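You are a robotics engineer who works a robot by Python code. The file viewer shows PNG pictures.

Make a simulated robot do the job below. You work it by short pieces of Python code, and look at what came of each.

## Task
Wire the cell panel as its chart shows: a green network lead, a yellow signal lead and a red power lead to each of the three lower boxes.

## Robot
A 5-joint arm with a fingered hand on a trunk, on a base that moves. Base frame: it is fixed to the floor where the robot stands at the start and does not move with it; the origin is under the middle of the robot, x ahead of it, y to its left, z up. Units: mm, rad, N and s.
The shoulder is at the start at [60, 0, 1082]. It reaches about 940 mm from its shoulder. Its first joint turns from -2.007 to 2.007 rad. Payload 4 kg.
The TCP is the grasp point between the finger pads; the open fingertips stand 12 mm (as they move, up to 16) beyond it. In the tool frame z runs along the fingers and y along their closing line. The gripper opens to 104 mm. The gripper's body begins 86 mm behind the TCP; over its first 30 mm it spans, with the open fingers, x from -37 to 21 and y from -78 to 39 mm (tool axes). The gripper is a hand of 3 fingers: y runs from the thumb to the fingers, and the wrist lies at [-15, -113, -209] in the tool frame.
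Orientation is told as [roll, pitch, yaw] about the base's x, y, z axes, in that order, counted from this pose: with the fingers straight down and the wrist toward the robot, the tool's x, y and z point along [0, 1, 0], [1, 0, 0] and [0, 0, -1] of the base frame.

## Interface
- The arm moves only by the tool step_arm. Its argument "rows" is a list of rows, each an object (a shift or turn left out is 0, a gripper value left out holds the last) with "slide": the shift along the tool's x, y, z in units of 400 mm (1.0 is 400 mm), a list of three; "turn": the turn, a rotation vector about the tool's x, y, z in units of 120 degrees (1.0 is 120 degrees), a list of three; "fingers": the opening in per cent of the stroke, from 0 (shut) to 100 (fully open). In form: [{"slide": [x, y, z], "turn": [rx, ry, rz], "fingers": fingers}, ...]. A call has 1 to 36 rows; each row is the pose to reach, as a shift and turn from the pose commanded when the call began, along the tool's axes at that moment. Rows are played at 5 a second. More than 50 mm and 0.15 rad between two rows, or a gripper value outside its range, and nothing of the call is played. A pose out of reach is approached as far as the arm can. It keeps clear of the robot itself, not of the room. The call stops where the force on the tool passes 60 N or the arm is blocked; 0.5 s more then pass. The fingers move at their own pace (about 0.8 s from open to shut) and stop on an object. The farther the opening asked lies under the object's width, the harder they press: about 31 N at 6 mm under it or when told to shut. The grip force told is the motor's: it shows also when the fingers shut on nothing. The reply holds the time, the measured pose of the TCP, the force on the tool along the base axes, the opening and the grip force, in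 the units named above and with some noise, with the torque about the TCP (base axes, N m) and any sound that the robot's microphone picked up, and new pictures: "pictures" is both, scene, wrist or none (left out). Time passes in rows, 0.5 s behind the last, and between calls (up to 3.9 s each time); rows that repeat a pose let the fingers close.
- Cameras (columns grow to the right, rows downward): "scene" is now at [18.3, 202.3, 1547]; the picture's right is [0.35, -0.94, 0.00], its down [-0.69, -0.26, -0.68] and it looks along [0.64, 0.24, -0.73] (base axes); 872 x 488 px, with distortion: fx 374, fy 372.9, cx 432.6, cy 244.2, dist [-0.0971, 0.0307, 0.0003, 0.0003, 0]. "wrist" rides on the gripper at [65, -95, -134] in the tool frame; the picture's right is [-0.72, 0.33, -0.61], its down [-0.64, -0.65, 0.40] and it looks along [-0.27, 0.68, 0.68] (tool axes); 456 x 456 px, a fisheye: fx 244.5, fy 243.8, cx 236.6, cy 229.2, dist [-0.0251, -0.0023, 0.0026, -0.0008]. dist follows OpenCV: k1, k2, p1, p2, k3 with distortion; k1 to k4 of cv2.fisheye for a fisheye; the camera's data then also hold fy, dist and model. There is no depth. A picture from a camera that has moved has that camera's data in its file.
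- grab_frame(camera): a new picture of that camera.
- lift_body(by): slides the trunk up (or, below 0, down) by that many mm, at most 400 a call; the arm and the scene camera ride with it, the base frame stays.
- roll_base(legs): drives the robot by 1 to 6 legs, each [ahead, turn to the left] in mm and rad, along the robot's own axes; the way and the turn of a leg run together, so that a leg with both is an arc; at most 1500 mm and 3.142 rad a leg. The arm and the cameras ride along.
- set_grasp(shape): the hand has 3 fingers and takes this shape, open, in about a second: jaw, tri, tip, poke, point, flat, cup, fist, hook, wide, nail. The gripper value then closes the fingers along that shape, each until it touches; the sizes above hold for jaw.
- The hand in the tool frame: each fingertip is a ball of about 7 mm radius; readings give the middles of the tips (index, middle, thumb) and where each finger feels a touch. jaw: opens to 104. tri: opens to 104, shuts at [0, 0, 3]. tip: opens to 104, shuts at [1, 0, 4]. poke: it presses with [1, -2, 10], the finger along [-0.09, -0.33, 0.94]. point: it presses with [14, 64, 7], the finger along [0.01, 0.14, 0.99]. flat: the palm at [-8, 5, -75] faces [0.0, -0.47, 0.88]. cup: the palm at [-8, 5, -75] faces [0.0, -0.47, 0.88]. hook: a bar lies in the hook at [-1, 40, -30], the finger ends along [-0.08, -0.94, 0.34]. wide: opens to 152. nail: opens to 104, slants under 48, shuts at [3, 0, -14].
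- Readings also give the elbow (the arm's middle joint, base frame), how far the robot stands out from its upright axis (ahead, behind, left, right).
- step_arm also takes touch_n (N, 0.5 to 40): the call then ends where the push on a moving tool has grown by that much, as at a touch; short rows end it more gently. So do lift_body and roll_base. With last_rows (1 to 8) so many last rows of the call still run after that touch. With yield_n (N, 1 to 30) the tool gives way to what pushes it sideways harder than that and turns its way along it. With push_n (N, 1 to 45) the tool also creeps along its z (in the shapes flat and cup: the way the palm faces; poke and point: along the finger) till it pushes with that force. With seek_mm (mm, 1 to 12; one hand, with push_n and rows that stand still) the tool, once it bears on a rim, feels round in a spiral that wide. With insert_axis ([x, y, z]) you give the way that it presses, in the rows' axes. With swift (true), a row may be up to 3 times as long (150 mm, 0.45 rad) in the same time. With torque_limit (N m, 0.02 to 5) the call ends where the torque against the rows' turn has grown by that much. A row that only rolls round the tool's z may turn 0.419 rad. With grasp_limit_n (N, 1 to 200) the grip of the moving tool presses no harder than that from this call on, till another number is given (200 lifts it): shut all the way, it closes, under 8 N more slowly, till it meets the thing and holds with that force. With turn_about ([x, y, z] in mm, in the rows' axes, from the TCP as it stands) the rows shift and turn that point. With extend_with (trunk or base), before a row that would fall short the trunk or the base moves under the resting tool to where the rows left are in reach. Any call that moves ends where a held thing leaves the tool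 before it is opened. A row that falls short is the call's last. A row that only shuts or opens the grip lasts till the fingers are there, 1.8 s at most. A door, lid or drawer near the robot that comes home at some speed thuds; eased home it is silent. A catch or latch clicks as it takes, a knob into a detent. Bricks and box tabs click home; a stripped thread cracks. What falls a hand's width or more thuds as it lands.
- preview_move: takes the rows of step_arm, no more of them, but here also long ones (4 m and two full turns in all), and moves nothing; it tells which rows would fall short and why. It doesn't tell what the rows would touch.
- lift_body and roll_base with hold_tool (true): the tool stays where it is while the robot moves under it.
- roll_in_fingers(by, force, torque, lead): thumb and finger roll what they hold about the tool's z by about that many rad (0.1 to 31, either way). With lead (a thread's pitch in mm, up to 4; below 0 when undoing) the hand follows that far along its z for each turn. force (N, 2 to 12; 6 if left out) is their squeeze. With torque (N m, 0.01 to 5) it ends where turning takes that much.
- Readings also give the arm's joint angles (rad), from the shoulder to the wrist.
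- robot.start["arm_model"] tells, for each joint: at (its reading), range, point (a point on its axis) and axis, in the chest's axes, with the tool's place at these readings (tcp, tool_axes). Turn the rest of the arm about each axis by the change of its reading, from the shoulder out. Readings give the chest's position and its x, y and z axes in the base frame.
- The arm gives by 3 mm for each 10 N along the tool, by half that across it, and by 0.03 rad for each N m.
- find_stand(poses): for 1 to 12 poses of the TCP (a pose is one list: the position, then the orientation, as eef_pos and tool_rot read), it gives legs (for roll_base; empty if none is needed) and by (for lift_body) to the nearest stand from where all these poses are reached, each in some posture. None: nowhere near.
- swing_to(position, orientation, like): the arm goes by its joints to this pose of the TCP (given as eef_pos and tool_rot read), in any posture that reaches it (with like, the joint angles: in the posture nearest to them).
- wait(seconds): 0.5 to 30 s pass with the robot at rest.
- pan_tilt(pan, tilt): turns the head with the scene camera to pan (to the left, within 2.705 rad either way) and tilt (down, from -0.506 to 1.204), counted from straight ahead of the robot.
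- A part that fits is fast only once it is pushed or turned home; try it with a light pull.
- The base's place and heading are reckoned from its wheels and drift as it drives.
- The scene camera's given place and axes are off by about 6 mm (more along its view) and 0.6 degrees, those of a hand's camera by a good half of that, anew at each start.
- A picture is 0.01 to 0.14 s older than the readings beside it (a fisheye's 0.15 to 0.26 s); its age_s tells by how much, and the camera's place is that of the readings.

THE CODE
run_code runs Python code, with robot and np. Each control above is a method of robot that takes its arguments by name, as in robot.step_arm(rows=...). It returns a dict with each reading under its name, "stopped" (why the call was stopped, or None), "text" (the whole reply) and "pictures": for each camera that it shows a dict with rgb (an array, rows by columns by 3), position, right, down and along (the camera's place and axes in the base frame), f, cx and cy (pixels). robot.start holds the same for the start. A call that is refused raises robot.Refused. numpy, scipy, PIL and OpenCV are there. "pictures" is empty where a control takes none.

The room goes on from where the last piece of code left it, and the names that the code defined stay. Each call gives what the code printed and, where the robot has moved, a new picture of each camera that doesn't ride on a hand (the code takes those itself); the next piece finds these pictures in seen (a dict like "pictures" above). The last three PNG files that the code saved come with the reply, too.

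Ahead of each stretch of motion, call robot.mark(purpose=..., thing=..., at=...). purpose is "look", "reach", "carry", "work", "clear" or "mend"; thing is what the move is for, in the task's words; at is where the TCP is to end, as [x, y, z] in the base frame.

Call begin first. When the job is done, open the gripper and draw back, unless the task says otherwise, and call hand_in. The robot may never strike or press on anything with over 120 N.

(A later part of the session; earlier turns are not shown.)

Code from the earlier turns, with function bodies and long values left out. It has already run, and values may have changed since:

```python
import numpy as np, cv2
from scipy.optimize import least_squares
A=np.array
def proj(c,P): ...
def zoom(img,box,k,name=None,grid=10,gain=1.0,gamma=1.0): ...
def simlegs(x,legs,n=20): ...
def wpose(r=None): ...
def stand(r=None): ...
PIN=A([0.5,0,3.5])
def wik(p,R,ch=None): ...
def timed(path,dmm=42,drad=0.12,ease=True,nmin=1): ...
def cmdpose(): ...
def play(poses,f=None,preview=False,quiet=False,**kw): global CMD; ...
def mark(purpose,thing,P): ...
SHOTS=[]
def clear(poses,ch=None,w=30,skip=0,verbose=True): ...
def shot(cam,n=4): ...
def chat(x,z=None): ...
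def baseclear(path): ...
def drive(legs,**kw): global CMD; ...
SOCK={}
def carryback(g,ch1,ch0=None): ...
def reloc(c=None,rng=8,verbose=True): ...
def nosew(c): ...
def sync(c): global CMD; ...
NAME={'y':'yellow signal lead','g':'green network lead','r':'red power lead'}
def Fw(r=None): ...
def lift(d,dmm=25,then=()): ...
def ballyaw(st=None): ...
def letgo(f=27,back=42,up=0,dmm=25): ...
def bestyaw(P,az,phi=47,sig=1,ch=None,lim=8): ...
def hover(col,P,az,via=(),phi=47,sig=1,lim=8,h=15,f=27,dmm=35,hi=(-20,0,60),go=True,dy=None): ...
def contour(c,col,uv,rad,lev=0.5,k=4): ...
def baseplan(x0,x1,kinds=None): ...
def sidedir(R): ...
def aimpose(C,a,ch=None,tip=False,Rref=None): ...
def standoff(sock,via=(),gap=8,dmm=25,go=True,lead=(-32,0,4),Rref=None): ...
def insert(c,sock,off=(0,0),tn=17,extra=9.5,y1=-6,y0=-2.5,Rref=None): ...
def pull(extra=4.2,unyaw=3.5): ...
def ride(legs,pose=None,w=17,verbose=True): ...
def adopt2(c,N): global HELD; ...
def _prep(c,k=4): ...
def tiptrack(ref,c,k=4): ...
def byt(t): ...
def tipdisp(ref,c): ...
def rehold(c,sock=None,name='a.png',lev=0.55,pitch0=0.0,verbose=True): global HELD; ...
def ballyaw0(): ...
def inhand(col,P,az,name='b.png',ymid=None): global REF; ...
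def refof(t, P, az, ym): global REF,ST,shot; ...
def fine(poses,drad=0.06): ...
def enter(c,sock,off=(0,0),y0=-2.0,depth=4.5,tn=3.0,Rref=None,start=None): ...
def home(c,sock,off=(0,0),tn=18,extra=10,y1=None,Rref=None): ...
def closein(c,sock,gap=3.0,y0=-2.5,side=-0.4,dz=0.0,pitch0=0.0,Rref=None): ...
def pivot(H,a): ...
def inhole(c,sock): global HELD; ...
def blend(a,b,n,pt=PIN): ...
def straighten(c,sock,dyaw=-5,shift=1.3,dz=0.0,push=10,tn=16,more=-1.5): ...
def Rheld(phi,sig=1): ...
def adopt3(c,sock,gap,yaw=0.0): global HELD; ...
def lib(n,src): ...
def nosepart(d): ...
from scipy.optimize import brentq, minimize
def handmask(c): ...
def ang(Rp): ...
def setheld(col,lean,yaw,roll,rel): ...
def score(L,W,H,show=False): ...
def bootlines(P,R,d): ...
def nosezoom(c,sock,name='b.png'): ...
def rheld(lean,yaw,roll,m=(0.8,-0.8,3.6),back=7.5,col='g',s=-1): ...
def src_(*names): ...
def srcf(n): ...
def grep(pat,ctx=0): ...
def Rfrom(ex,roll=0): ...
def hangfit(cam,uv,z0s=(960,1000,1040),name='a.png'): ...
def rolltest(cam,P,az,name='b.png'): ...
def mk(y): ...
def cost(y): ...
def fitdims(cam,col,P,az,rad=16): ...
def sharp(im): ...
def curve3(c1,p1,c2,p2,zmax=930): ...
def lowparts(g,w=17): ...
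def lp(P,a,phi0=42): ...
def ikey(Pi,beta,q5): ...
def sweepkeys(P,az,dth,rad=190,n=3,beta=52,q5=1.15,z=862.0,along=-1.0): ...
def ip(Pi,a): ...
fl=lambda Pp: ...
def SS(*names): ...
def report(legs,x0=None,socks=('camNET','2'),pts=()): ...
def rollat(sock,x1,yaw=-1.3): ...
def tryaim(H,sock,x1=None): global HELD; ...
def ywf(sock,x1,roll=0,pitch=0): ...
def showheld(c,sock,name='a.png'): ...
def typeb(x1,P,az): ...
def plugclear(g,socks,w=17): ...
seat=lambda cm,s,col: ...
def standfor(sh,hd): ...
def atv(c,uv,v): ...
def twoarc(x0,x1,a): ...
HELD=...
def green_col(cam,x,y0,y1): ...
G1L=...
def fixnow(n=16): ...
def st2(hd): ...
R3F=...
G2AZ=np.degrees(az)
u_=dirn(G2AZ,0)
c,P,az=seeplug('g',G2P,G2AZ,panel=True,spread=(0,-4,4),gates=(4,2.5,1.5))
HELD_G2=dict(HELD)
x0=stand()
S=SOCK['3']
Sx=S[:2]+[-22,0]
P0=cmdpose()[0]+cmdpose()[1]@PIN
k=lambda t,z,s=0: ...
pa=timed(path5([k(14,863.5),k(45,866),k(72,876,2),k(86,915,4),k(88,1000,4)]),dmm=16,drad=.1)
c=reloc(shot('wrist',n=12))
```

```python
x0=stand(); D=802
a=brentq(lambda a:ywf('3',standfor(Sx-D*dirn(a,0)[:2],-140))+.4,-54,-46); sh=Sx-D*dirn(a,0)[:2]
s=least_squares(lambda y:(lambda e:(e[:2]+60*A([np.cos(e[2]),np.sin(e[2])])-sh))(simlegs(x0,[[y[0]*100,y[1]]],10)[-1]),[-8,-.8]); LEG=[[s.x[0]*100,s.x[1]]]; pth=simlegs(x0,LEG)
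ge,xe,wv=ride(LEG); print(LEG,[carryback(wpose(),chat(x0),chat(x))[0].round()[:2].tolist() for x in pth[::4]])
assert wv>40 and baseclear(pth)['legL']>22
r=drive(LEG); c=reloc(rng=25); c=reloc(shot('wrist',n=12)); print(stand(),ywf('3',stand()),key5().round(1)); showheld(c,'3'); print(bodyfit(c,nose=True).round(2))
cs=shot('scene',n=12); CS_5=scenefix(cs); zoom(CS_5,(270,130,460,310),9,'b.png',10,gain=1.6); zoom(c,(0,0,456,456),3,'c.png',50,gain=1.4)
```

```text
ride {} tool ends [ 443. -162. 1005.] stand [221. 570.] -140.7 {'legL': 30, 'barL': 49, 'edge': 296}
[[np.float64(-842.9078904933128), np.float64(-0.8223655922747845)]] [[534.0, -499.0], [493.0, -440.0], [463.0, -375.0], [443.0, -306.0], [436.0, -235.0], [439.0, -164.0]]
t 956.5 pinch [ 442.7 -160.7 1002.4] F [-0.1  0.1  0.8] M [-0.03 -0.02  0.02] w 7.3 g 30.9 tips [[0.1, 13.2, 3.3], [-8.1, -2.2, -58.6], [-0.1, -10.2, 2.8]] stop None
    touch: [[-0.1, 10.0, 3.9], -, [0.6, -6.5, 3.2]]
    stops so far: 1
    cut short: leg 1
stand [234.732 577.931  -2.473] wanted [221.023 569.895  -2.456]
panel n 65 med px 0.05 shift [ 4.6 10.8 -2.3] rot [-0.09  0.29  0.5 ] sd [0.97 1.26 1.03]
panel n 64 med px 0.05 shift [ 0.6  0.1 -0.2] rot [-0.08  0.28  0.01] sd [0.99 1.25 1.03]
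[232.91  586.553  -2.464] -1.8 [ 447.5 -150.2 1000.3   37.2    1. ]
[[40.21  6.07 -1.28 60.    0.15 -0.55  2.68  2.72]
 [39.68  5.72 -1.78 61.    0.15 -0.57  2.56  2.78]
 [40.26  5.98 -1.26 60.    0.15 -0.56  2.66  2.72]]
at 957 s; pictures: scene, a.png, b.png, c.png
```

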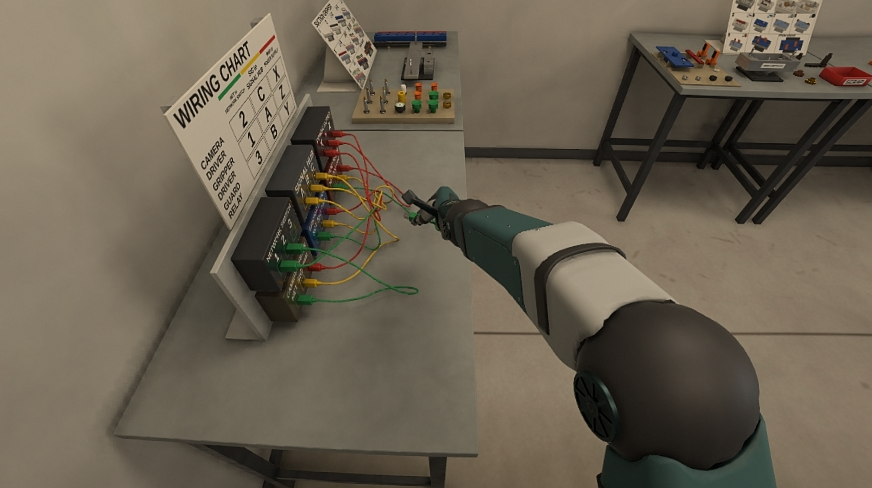

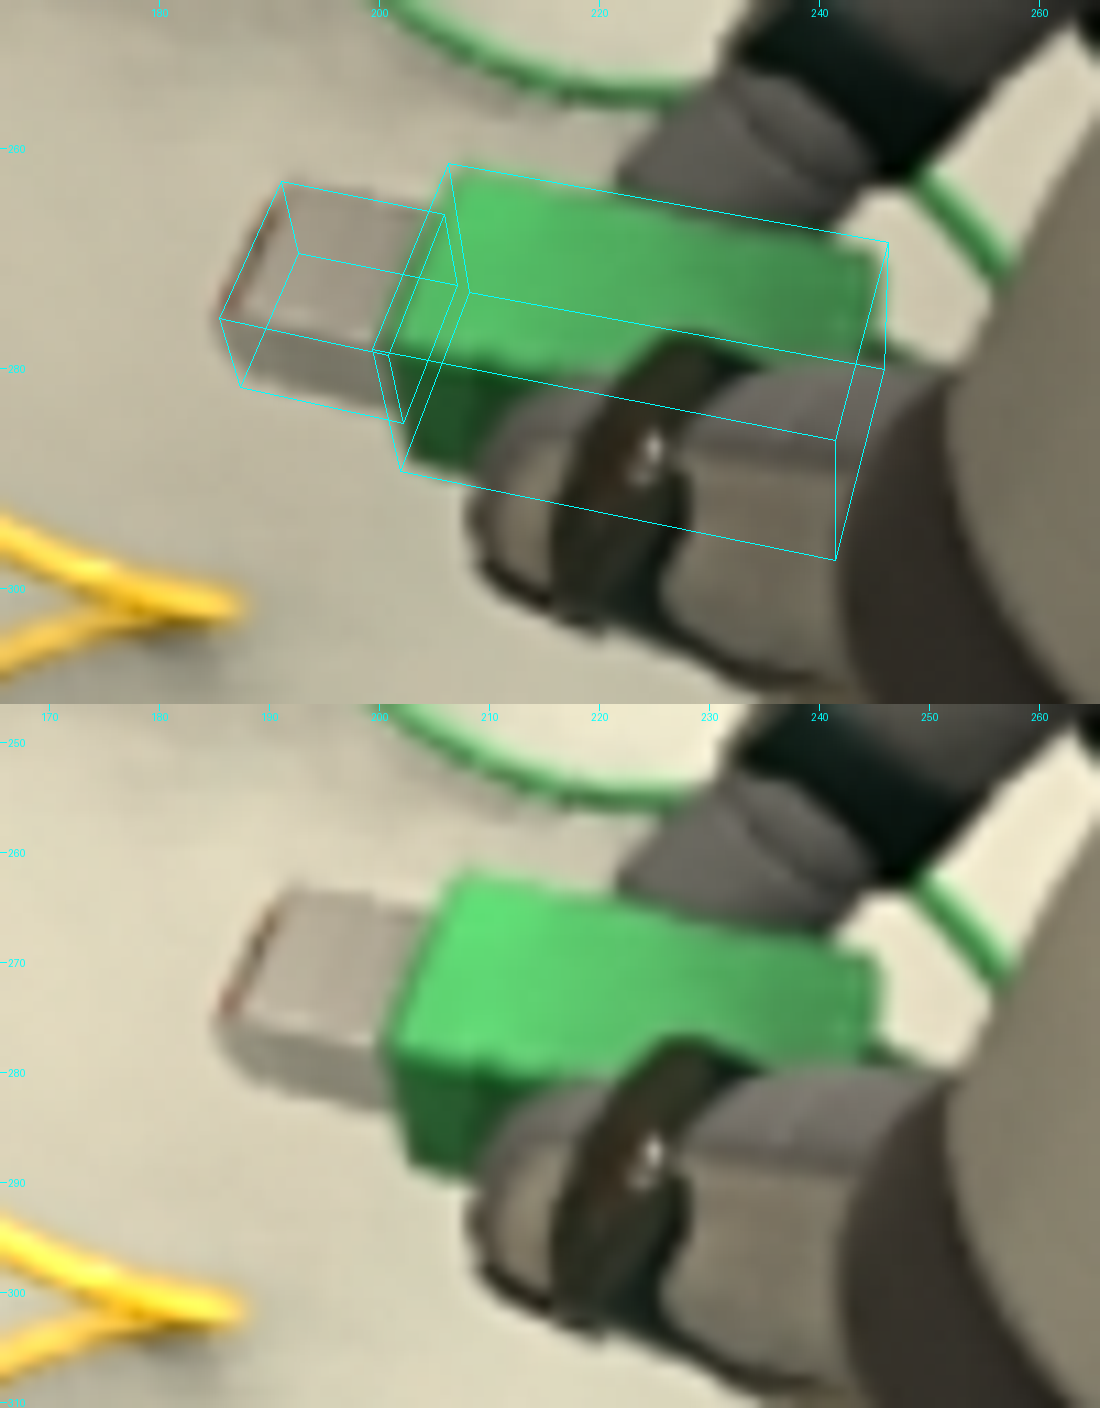

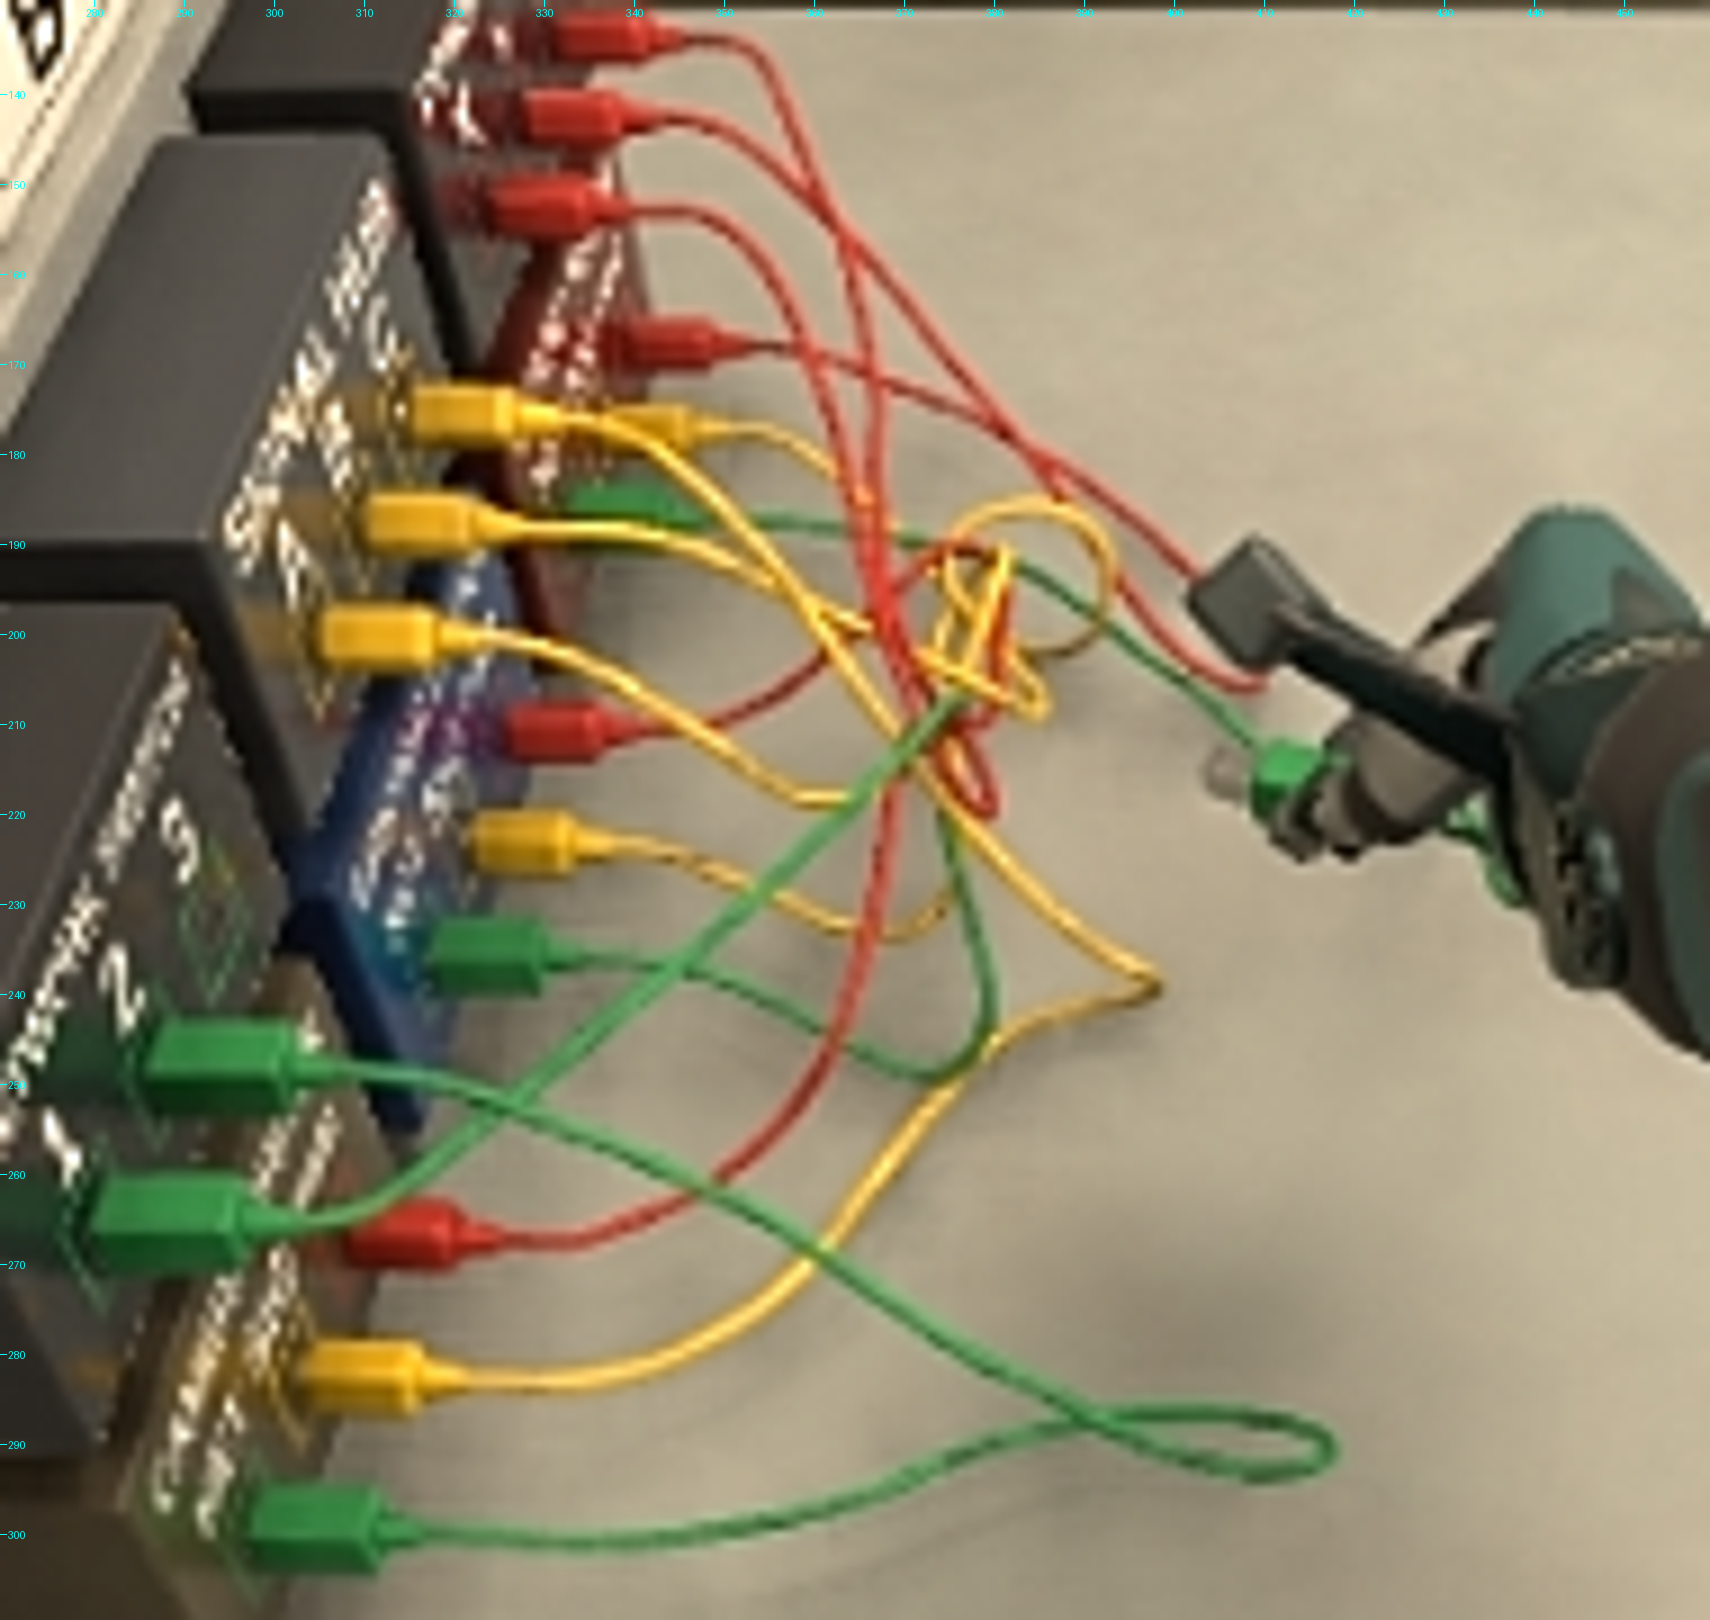

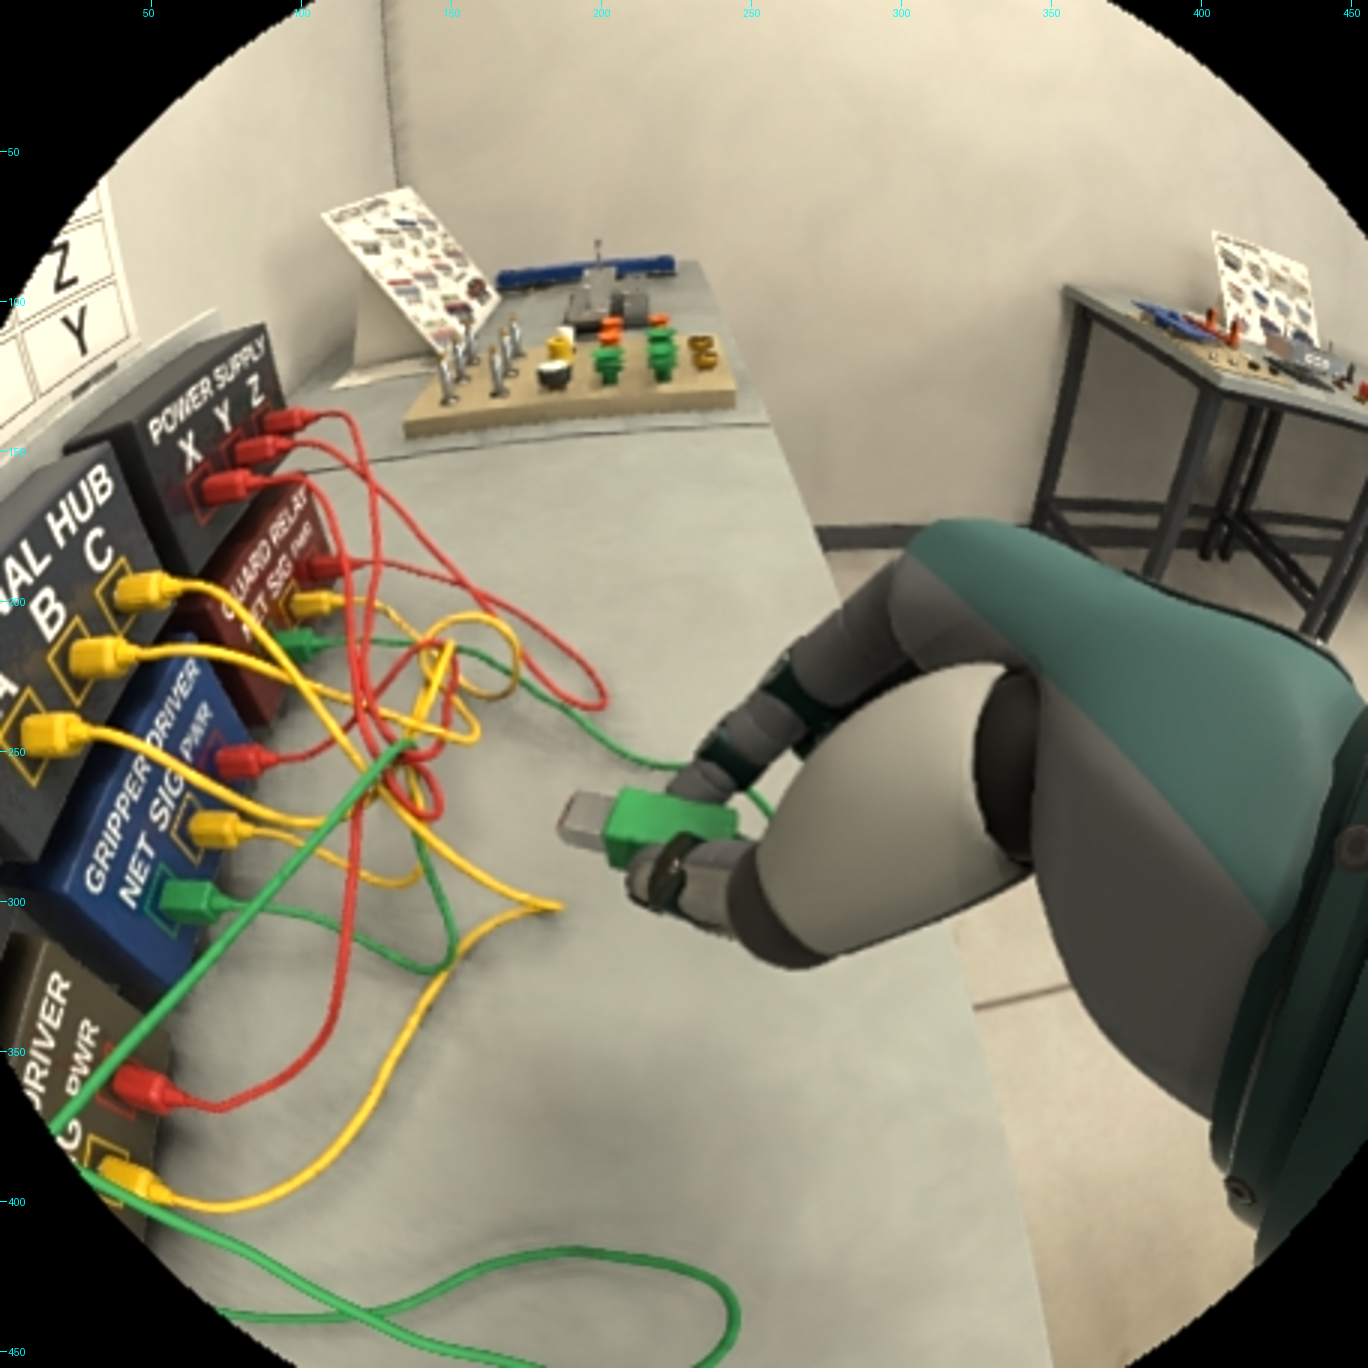

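```python
sync(c); yw=-1.3; g1=aim2(S+[-5,0,0],yw,0); m=aim2(S+[-17,0,4],yw,0)
ks=[(520,-130,1022,37,.98),(598,-105,1025,36.5,.95)]
pa=timed(path5(ks+[key5(m[:2]),key5(g1[:2])]),dmm=22,drad=.1); b,qm,rm=clear(pa,w=17); print(np.degrees(g1[2]),[leadclear(g,G1L) for g in pa],[plugclear(g,['2','A'],w=9) for g in pa[-4:]])
assert rm<.97 and min(v[0] for v in b.values())>10
mark('carry',NAME['g'],pa[-1][0]); r=play(pa+pa[-1:],f=0)
c=fixnow(); placeg(c,'3',(41.2,5.6,-.3),y=1.85); print(bodyfit(c).round(2),ywf('3',stand()))
a=np.round(proj(c['fix'],S)); zoom(c,(a[0]-18,a[1]-24,a[0]+30,a[1]+24),22,'b.png',5,gain=2.4)
cs=shot('scene',n=12); zoom(cs,(270,130,460,310),9,'c.png',10,gain=1.6)
```

```text
clear {'boxes': (18.9, 12, 1)} qmargin 0.48 reach 0.880
-1.8218094343748263 [(89.1, 23), (81.3, 23), (71.6, 23), (62.4, 23), (51.9, 23), (42.6, 23), (36.2, 23), (30.7, 22), (28.3, 1), (24.2, 1), (24.4, 20), (27.4, 3), (30.8, 3)] [{'2': (32.9, 1), 'A': (77.3, 0)}, {'2': (20.4, 1), 'A': (69.4, 8)}, {'2': (13.7, 3), 'A': (62.7, 8)}, {'2': (12.2, 3), 'A': (60.0, 8)}]
t 959.7 pinch [ 659.3  -95.8 1009.2] F [ 0.3 -0.2  0.3] M [ 0.01 -0.02  0.  ] w 7.3 g 31.2 tips [[0.1, 13.2, 3.3], [-8.1, -2.2, -58.6], [-0.1, -10.2, 2.8]] stop None
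    touch: [[0.3, 10.1, 4.1], -, [0.1, -6.4, 3.2]]
    joints allow a turn about the tool's z of: [0.0, 0.0]
    stops so far: 1
    err to aim [0.3 1.1 0.1] [-0.12 -0.51 -0.14]
text n 9743 rms 5.7 of 20.6 shift [ 0.46 -0.15  0.29] rot [0.06 0.21 0.02] sd [0.03 0.04 0.03]
lean 41.2 yaw 5.6 roll -0.3 pinch rel [0.3 1.6 1. ] n 41 e 0.150
NOSE [-4.99  1.1   1.64] [-1.5  0.2 -2. ]
[[42.53  5.31 -1.08 28.    0.19  0.24  1.95  1.46]
 [42.16  6.36 -1.63 28.    0.2   0.31  2.04  1.5 ]
 [42.72  5.21 -1.2  28.    0.2   0.24  1.93  1.46]] -1.7
at 960 s; pictures: scene, a.png, b.png, c.png
```

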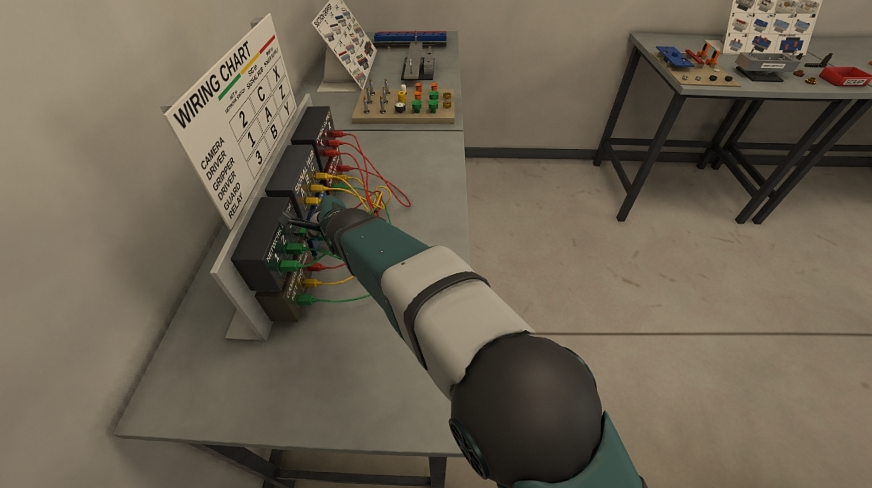

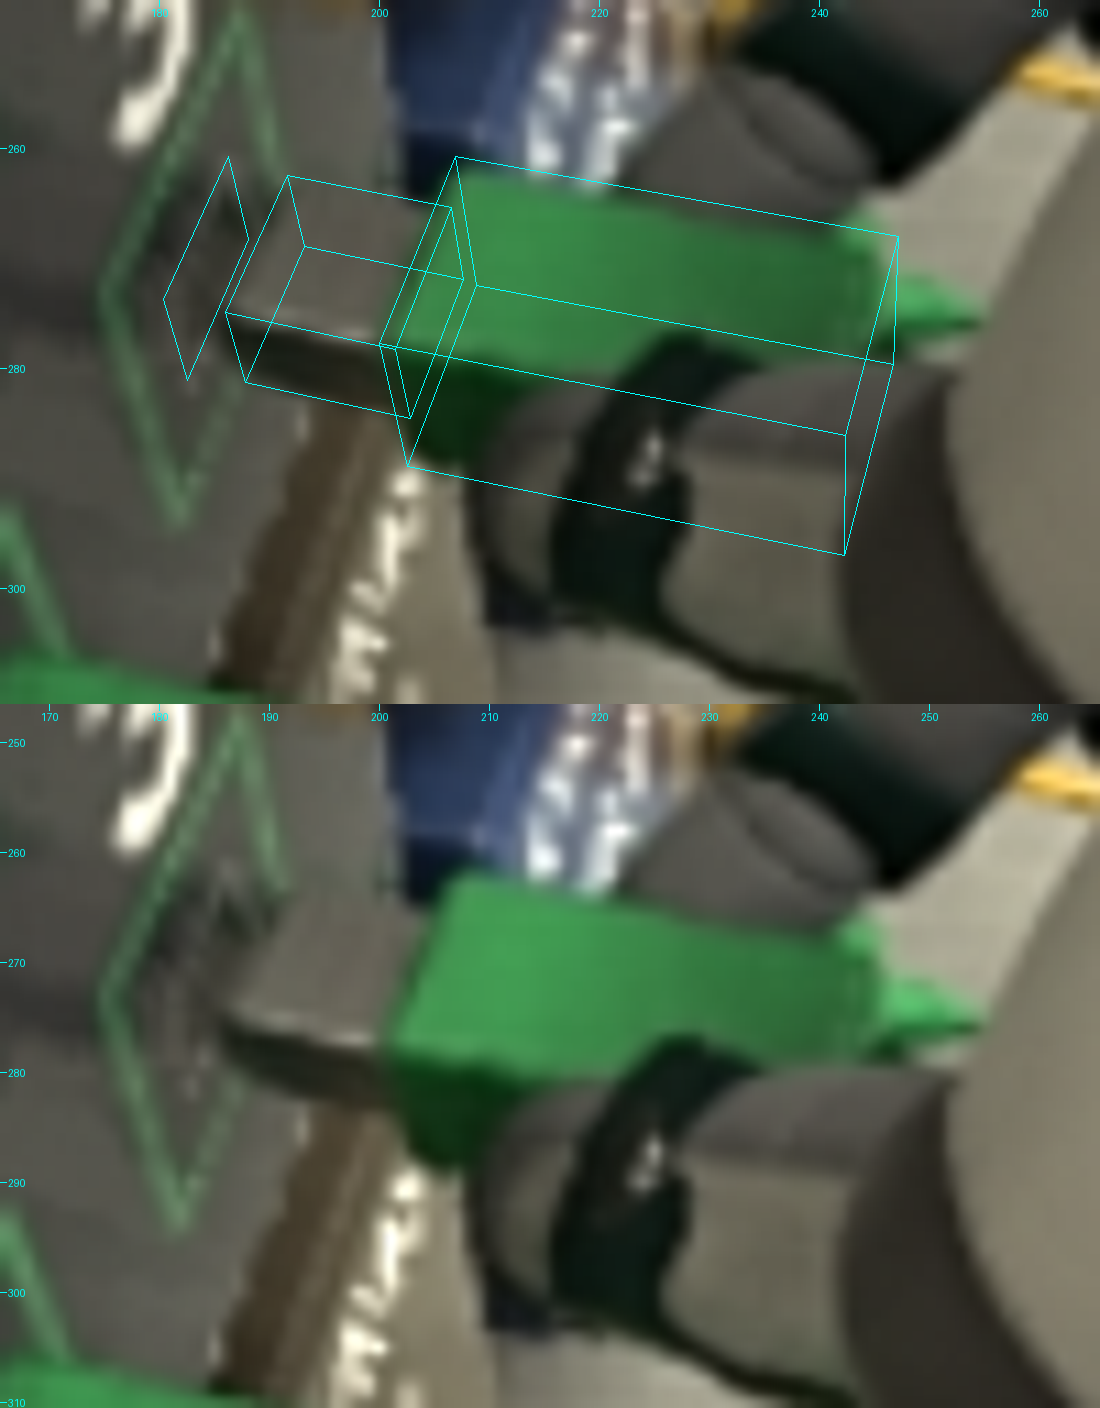

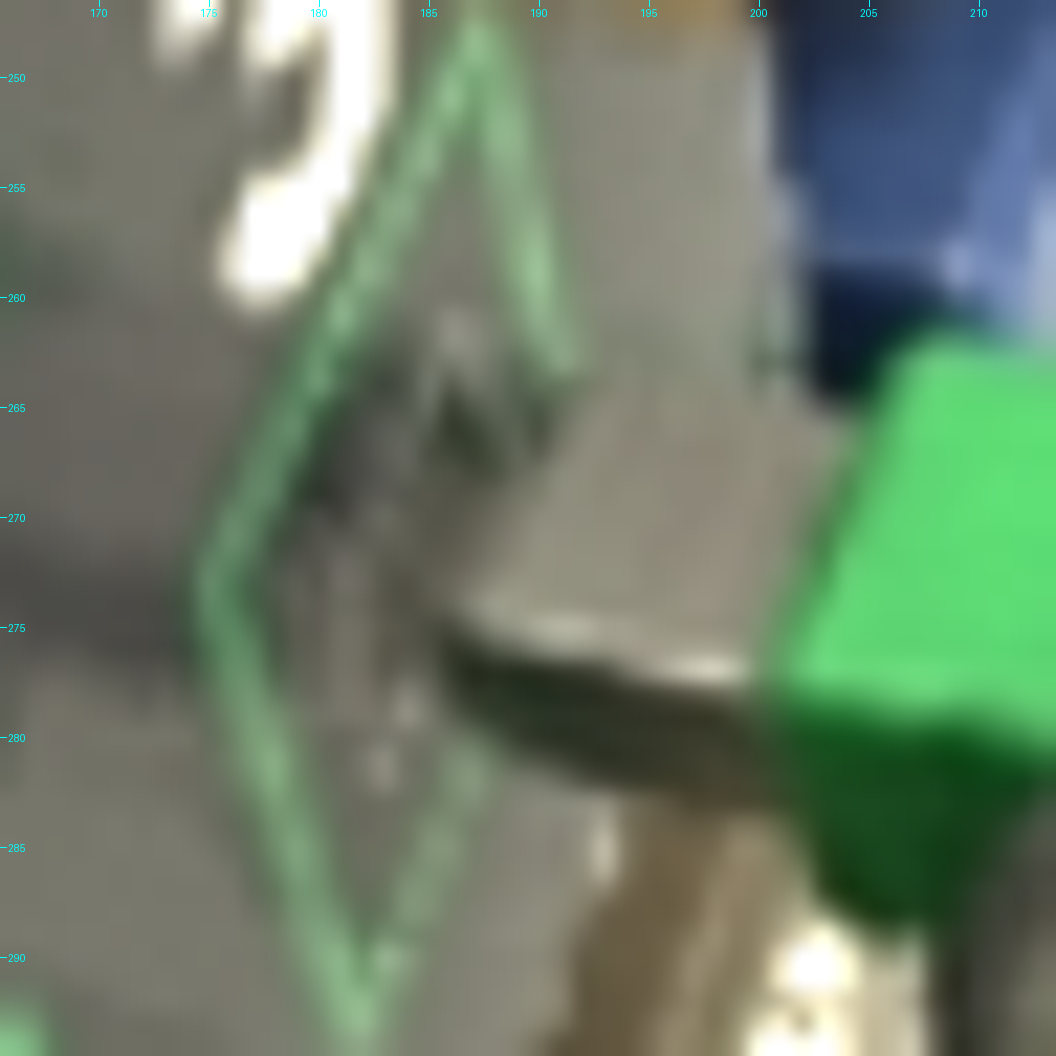

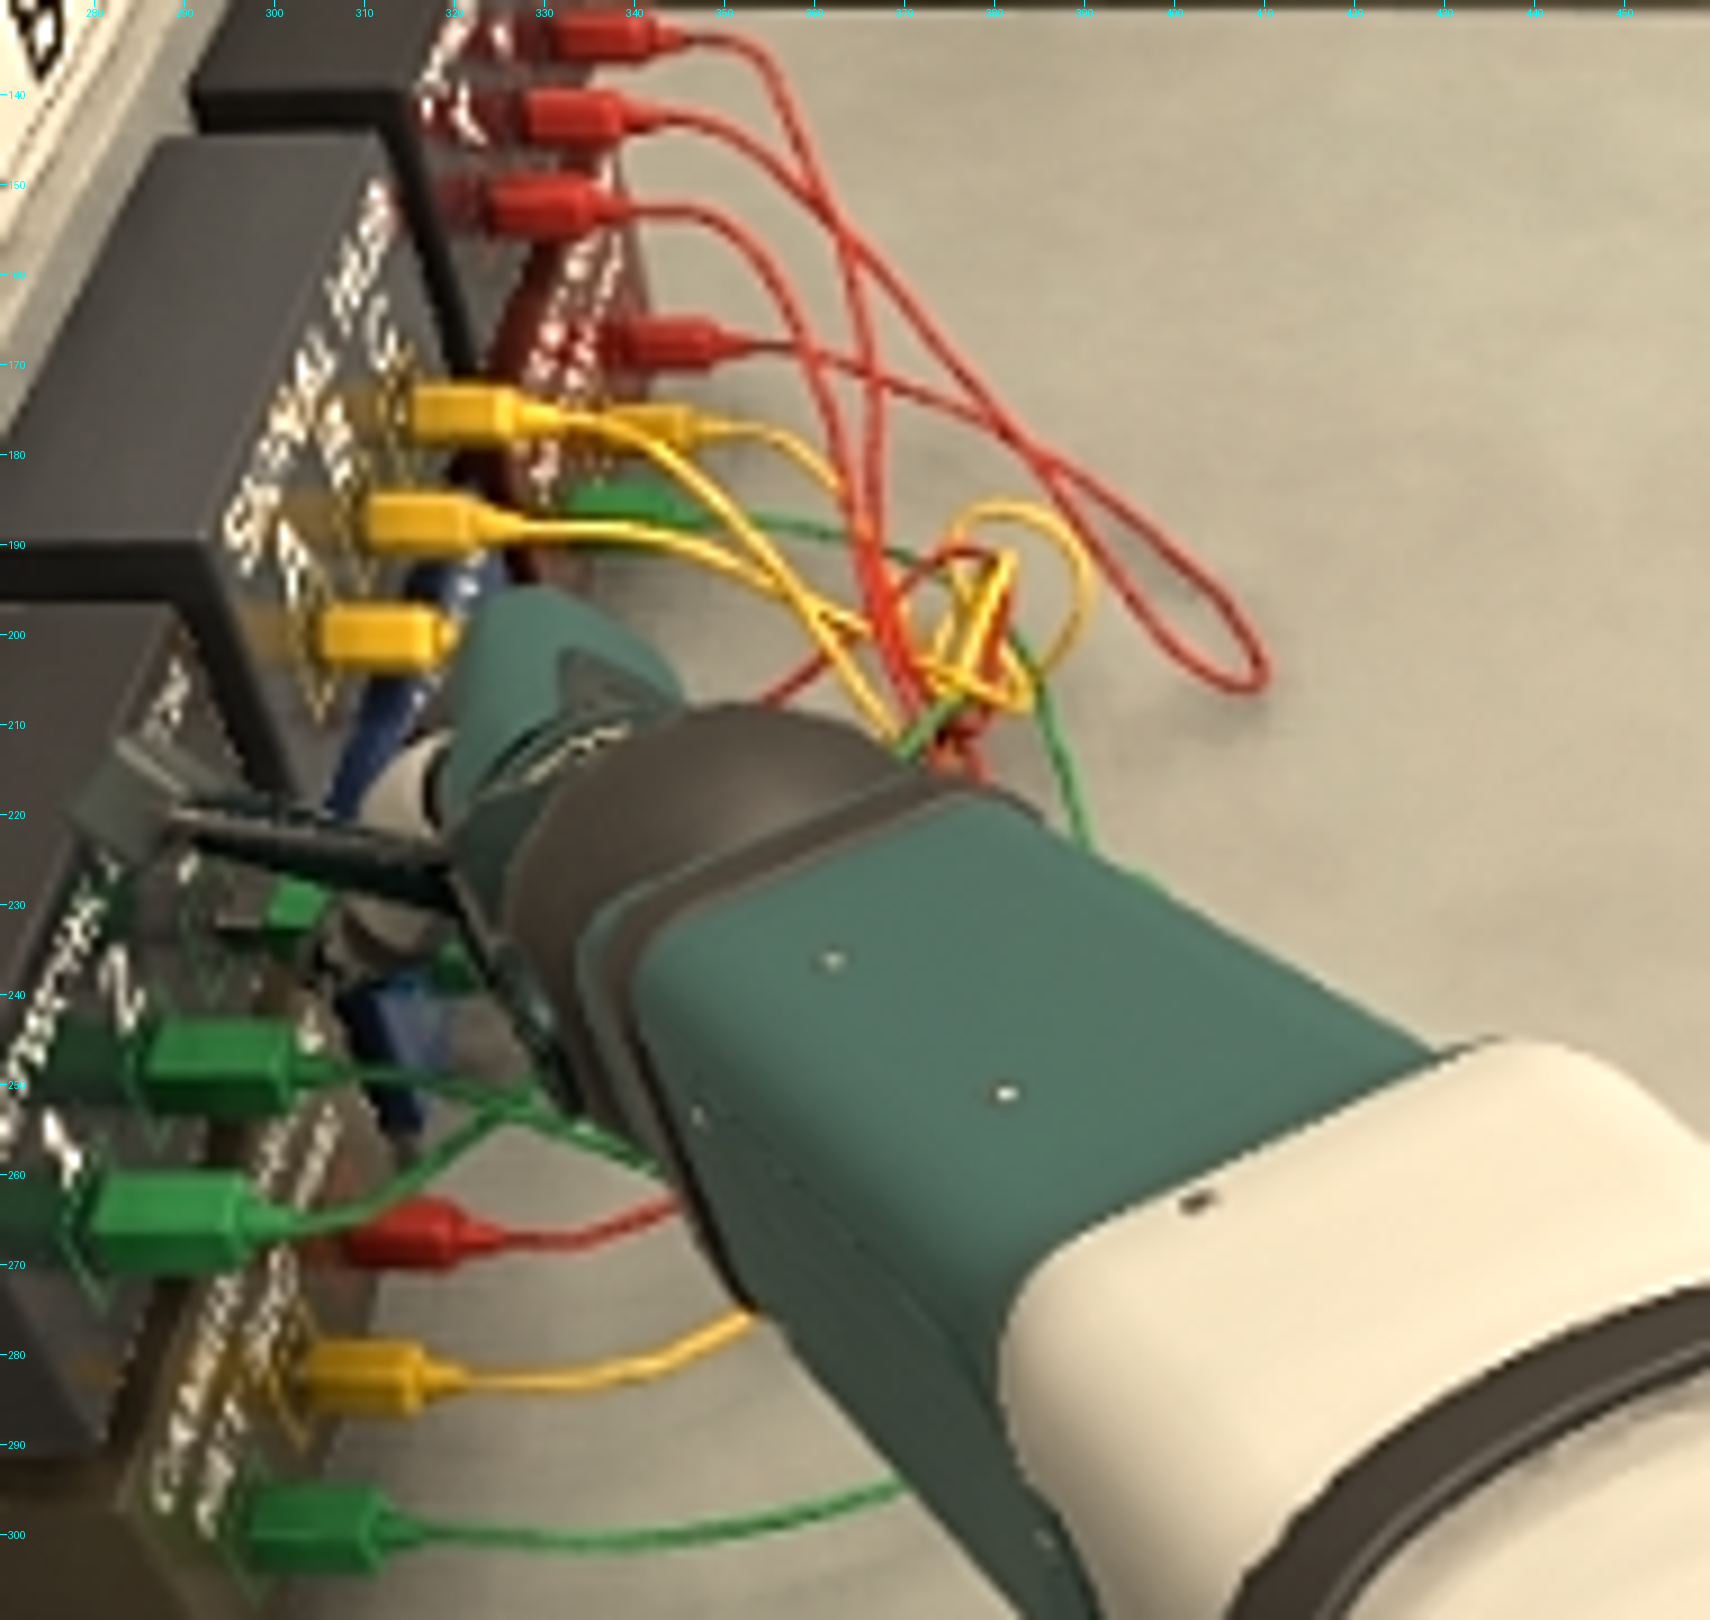

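```python
cl=[s for s in SHOTS[-14:] if s['model']=='fisheye' and abs(s['st']['clock']-956.5)<.6][-1]; HELD=dict(HELD_G2); fixg(cl,41.2,5.6,-.3); sety(1.85); print(heldinfo()); HG=dict(HELD)
n0=nosew(c)[0]-S; print(n0.round(2),ang(nosew(c)[1])); sync(c)
qs=[aim2(S+n0*(1-t)+A([-2.2,0,.1])*t,-1.5-.6*t,0) for t in (.35,.75,1)]; print([round(np.degrees(q[2]),1) for q in qs]); poses=fine([q[:2] for q in qs])
r=play(poses+poses[-1:],touch_n=4)
c=fixnow(); n,Rp=nosew(c); print('nose',(n-S).round(2),ang(Rp)); showheld(c,'3')
a=np.round(proj(c['fix'],S)); zoom(c,(a[0]-18,a[1]-24,a[0]+30,a[1]+24),22,'b.png',5,gain=2.4)
```

```text
lean 41.2 yaw 5.6 roll -0.3 pinch rel [-0.3  1.7  1.3] n 60 e 0.145
lean 41.2 yaw 5.6 roll -0.3 pinch rel [-0.3  1.8  1.5]
[-4.43  1.08  1.48] [-1.5  0.2 -2. ]
[np.float64(-0.5), np.float64(0.2), np.float64(0.6)]
t 961.2 pinch [ 660.7  -96.9 1007.8] F [-0.7  0.1  0.2] M [-0.    0.03  0.  ] w 7.3 g 30.8 tips [[0.1, 13.2, 3.3], [-8.1, -2.2, -58.6], [-0.1, -10.2, 2.8]] stop None
    touch: [[0.0, 10.3, 4.1], -, [0.2, -5.7, 2.1]]
    joints allow a turn about the tool's z of: [0.0, 0.0]
    stops so far: 1
    err to aim [-1.1 -0.2 -0.7] [-0.16 -0.   -0.26]
text n 9274 rms 5.7 of 20.3 shift [ 0.31 -0.46  0.39] rot [0.16 0.16 0.07] sd [0.03 0.04 0.03]
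nose [-2.56 -0.68  0.54] [-2.2 -0.3  0.4]
at 961 s; pictures: scene, a.png, b.png
```

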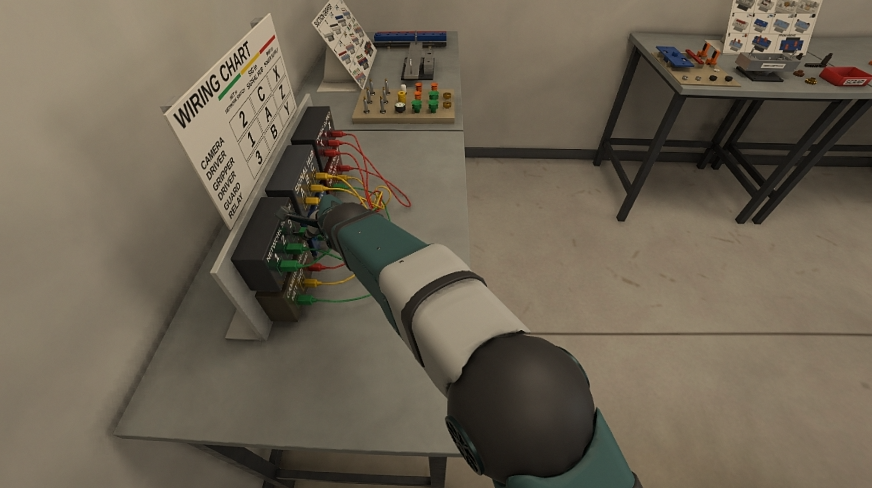

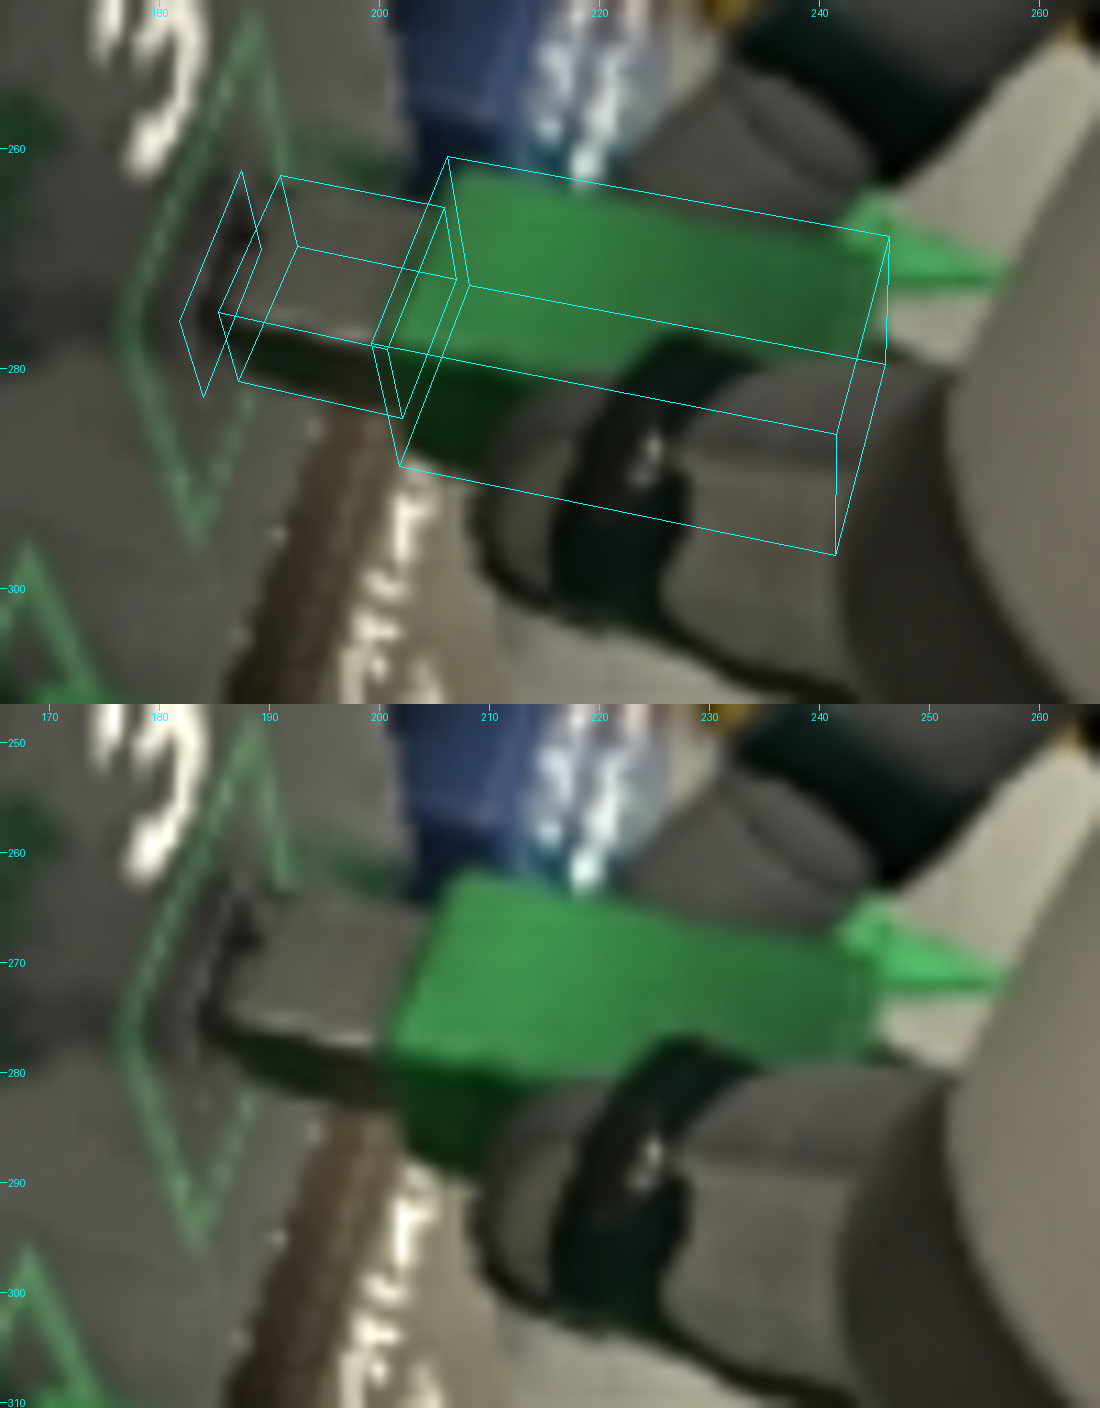

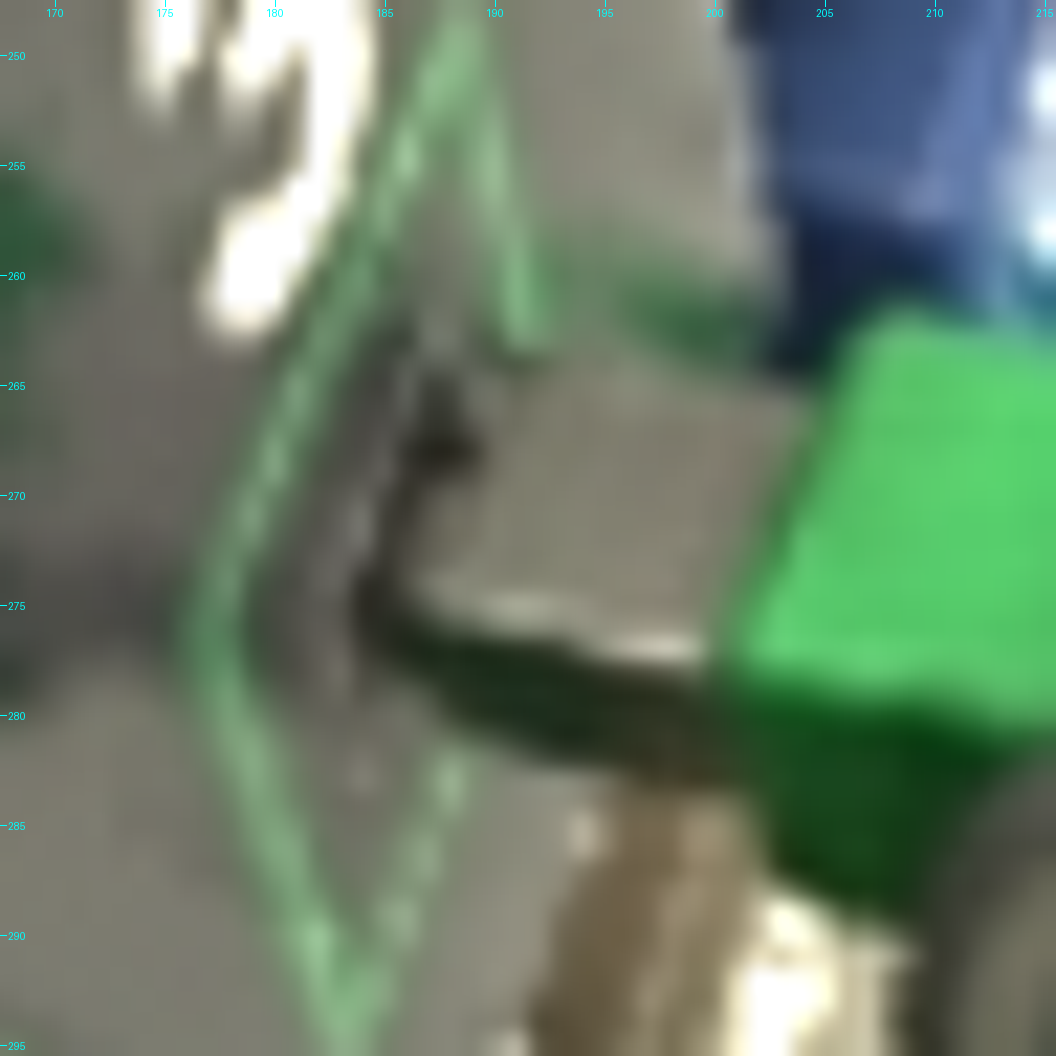

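```python
mark('work',NAME['g'],S+[-17,0,3])
nudge(c,[(.4,.6,-.2,0),(1.0,.9,-.3,0),(1.9,.9,-.3,0),(2.8,.9,-.3,0),(3.7,.9,-.3,0),(4.6,1.0,-.3,0),(5.5,1.2,-.3,0),(6.3,1.4,-.3,0)],tn=4,hold=1)
c=fixnow(); n,Rp=nosew(c); print('nose if unmoved',(n-S).round(2),ang(Rp),Fw().round(1)); showheld(c,'3')
a=np.round(proj(c['fix'],S)); zoom(c,(a[0]-18,a[1]-24,a[0]+30,a[1]+24),22,'b.png',5,gain=2.4)
```

```text
hand turns [ 0.1 -0.2  0.3]
t 963.2 pinch [ 666.3  -94.3 1009.6] F [-2.8 -1.9  0.9] M [-0.03  0.01 -0.04] w 7.3 g 31.2 tips [[0.1, 13.2, 3.3], [-8.1, -2.2, -58.6], [-0.1, -10.2, 2.8]] stop None
    touch: [[0.0, 11.1, 4.0], -, [0.3, -4.6, 2.8]]
    joints allow a turn about the tool's z of: [0.0, 0.0]
    stops so far: 1
    err to aim [-1.5  1.6  0.8] [ 0.07 -0.28 -0.27]
text n 9000 rms 5.7 of 20.1 shift [ 0.58 -0.89  0.56] rot [0.32 0.27 0.1 ] sd [0.03 0.05 0.03]
nose if unmoved [ 2.01  0.46 -0.46] [-2.  -0.1  0.5] [-2.8 -1.9  0.9]
at 963 s; pictures: scene, a.png, b.png
```

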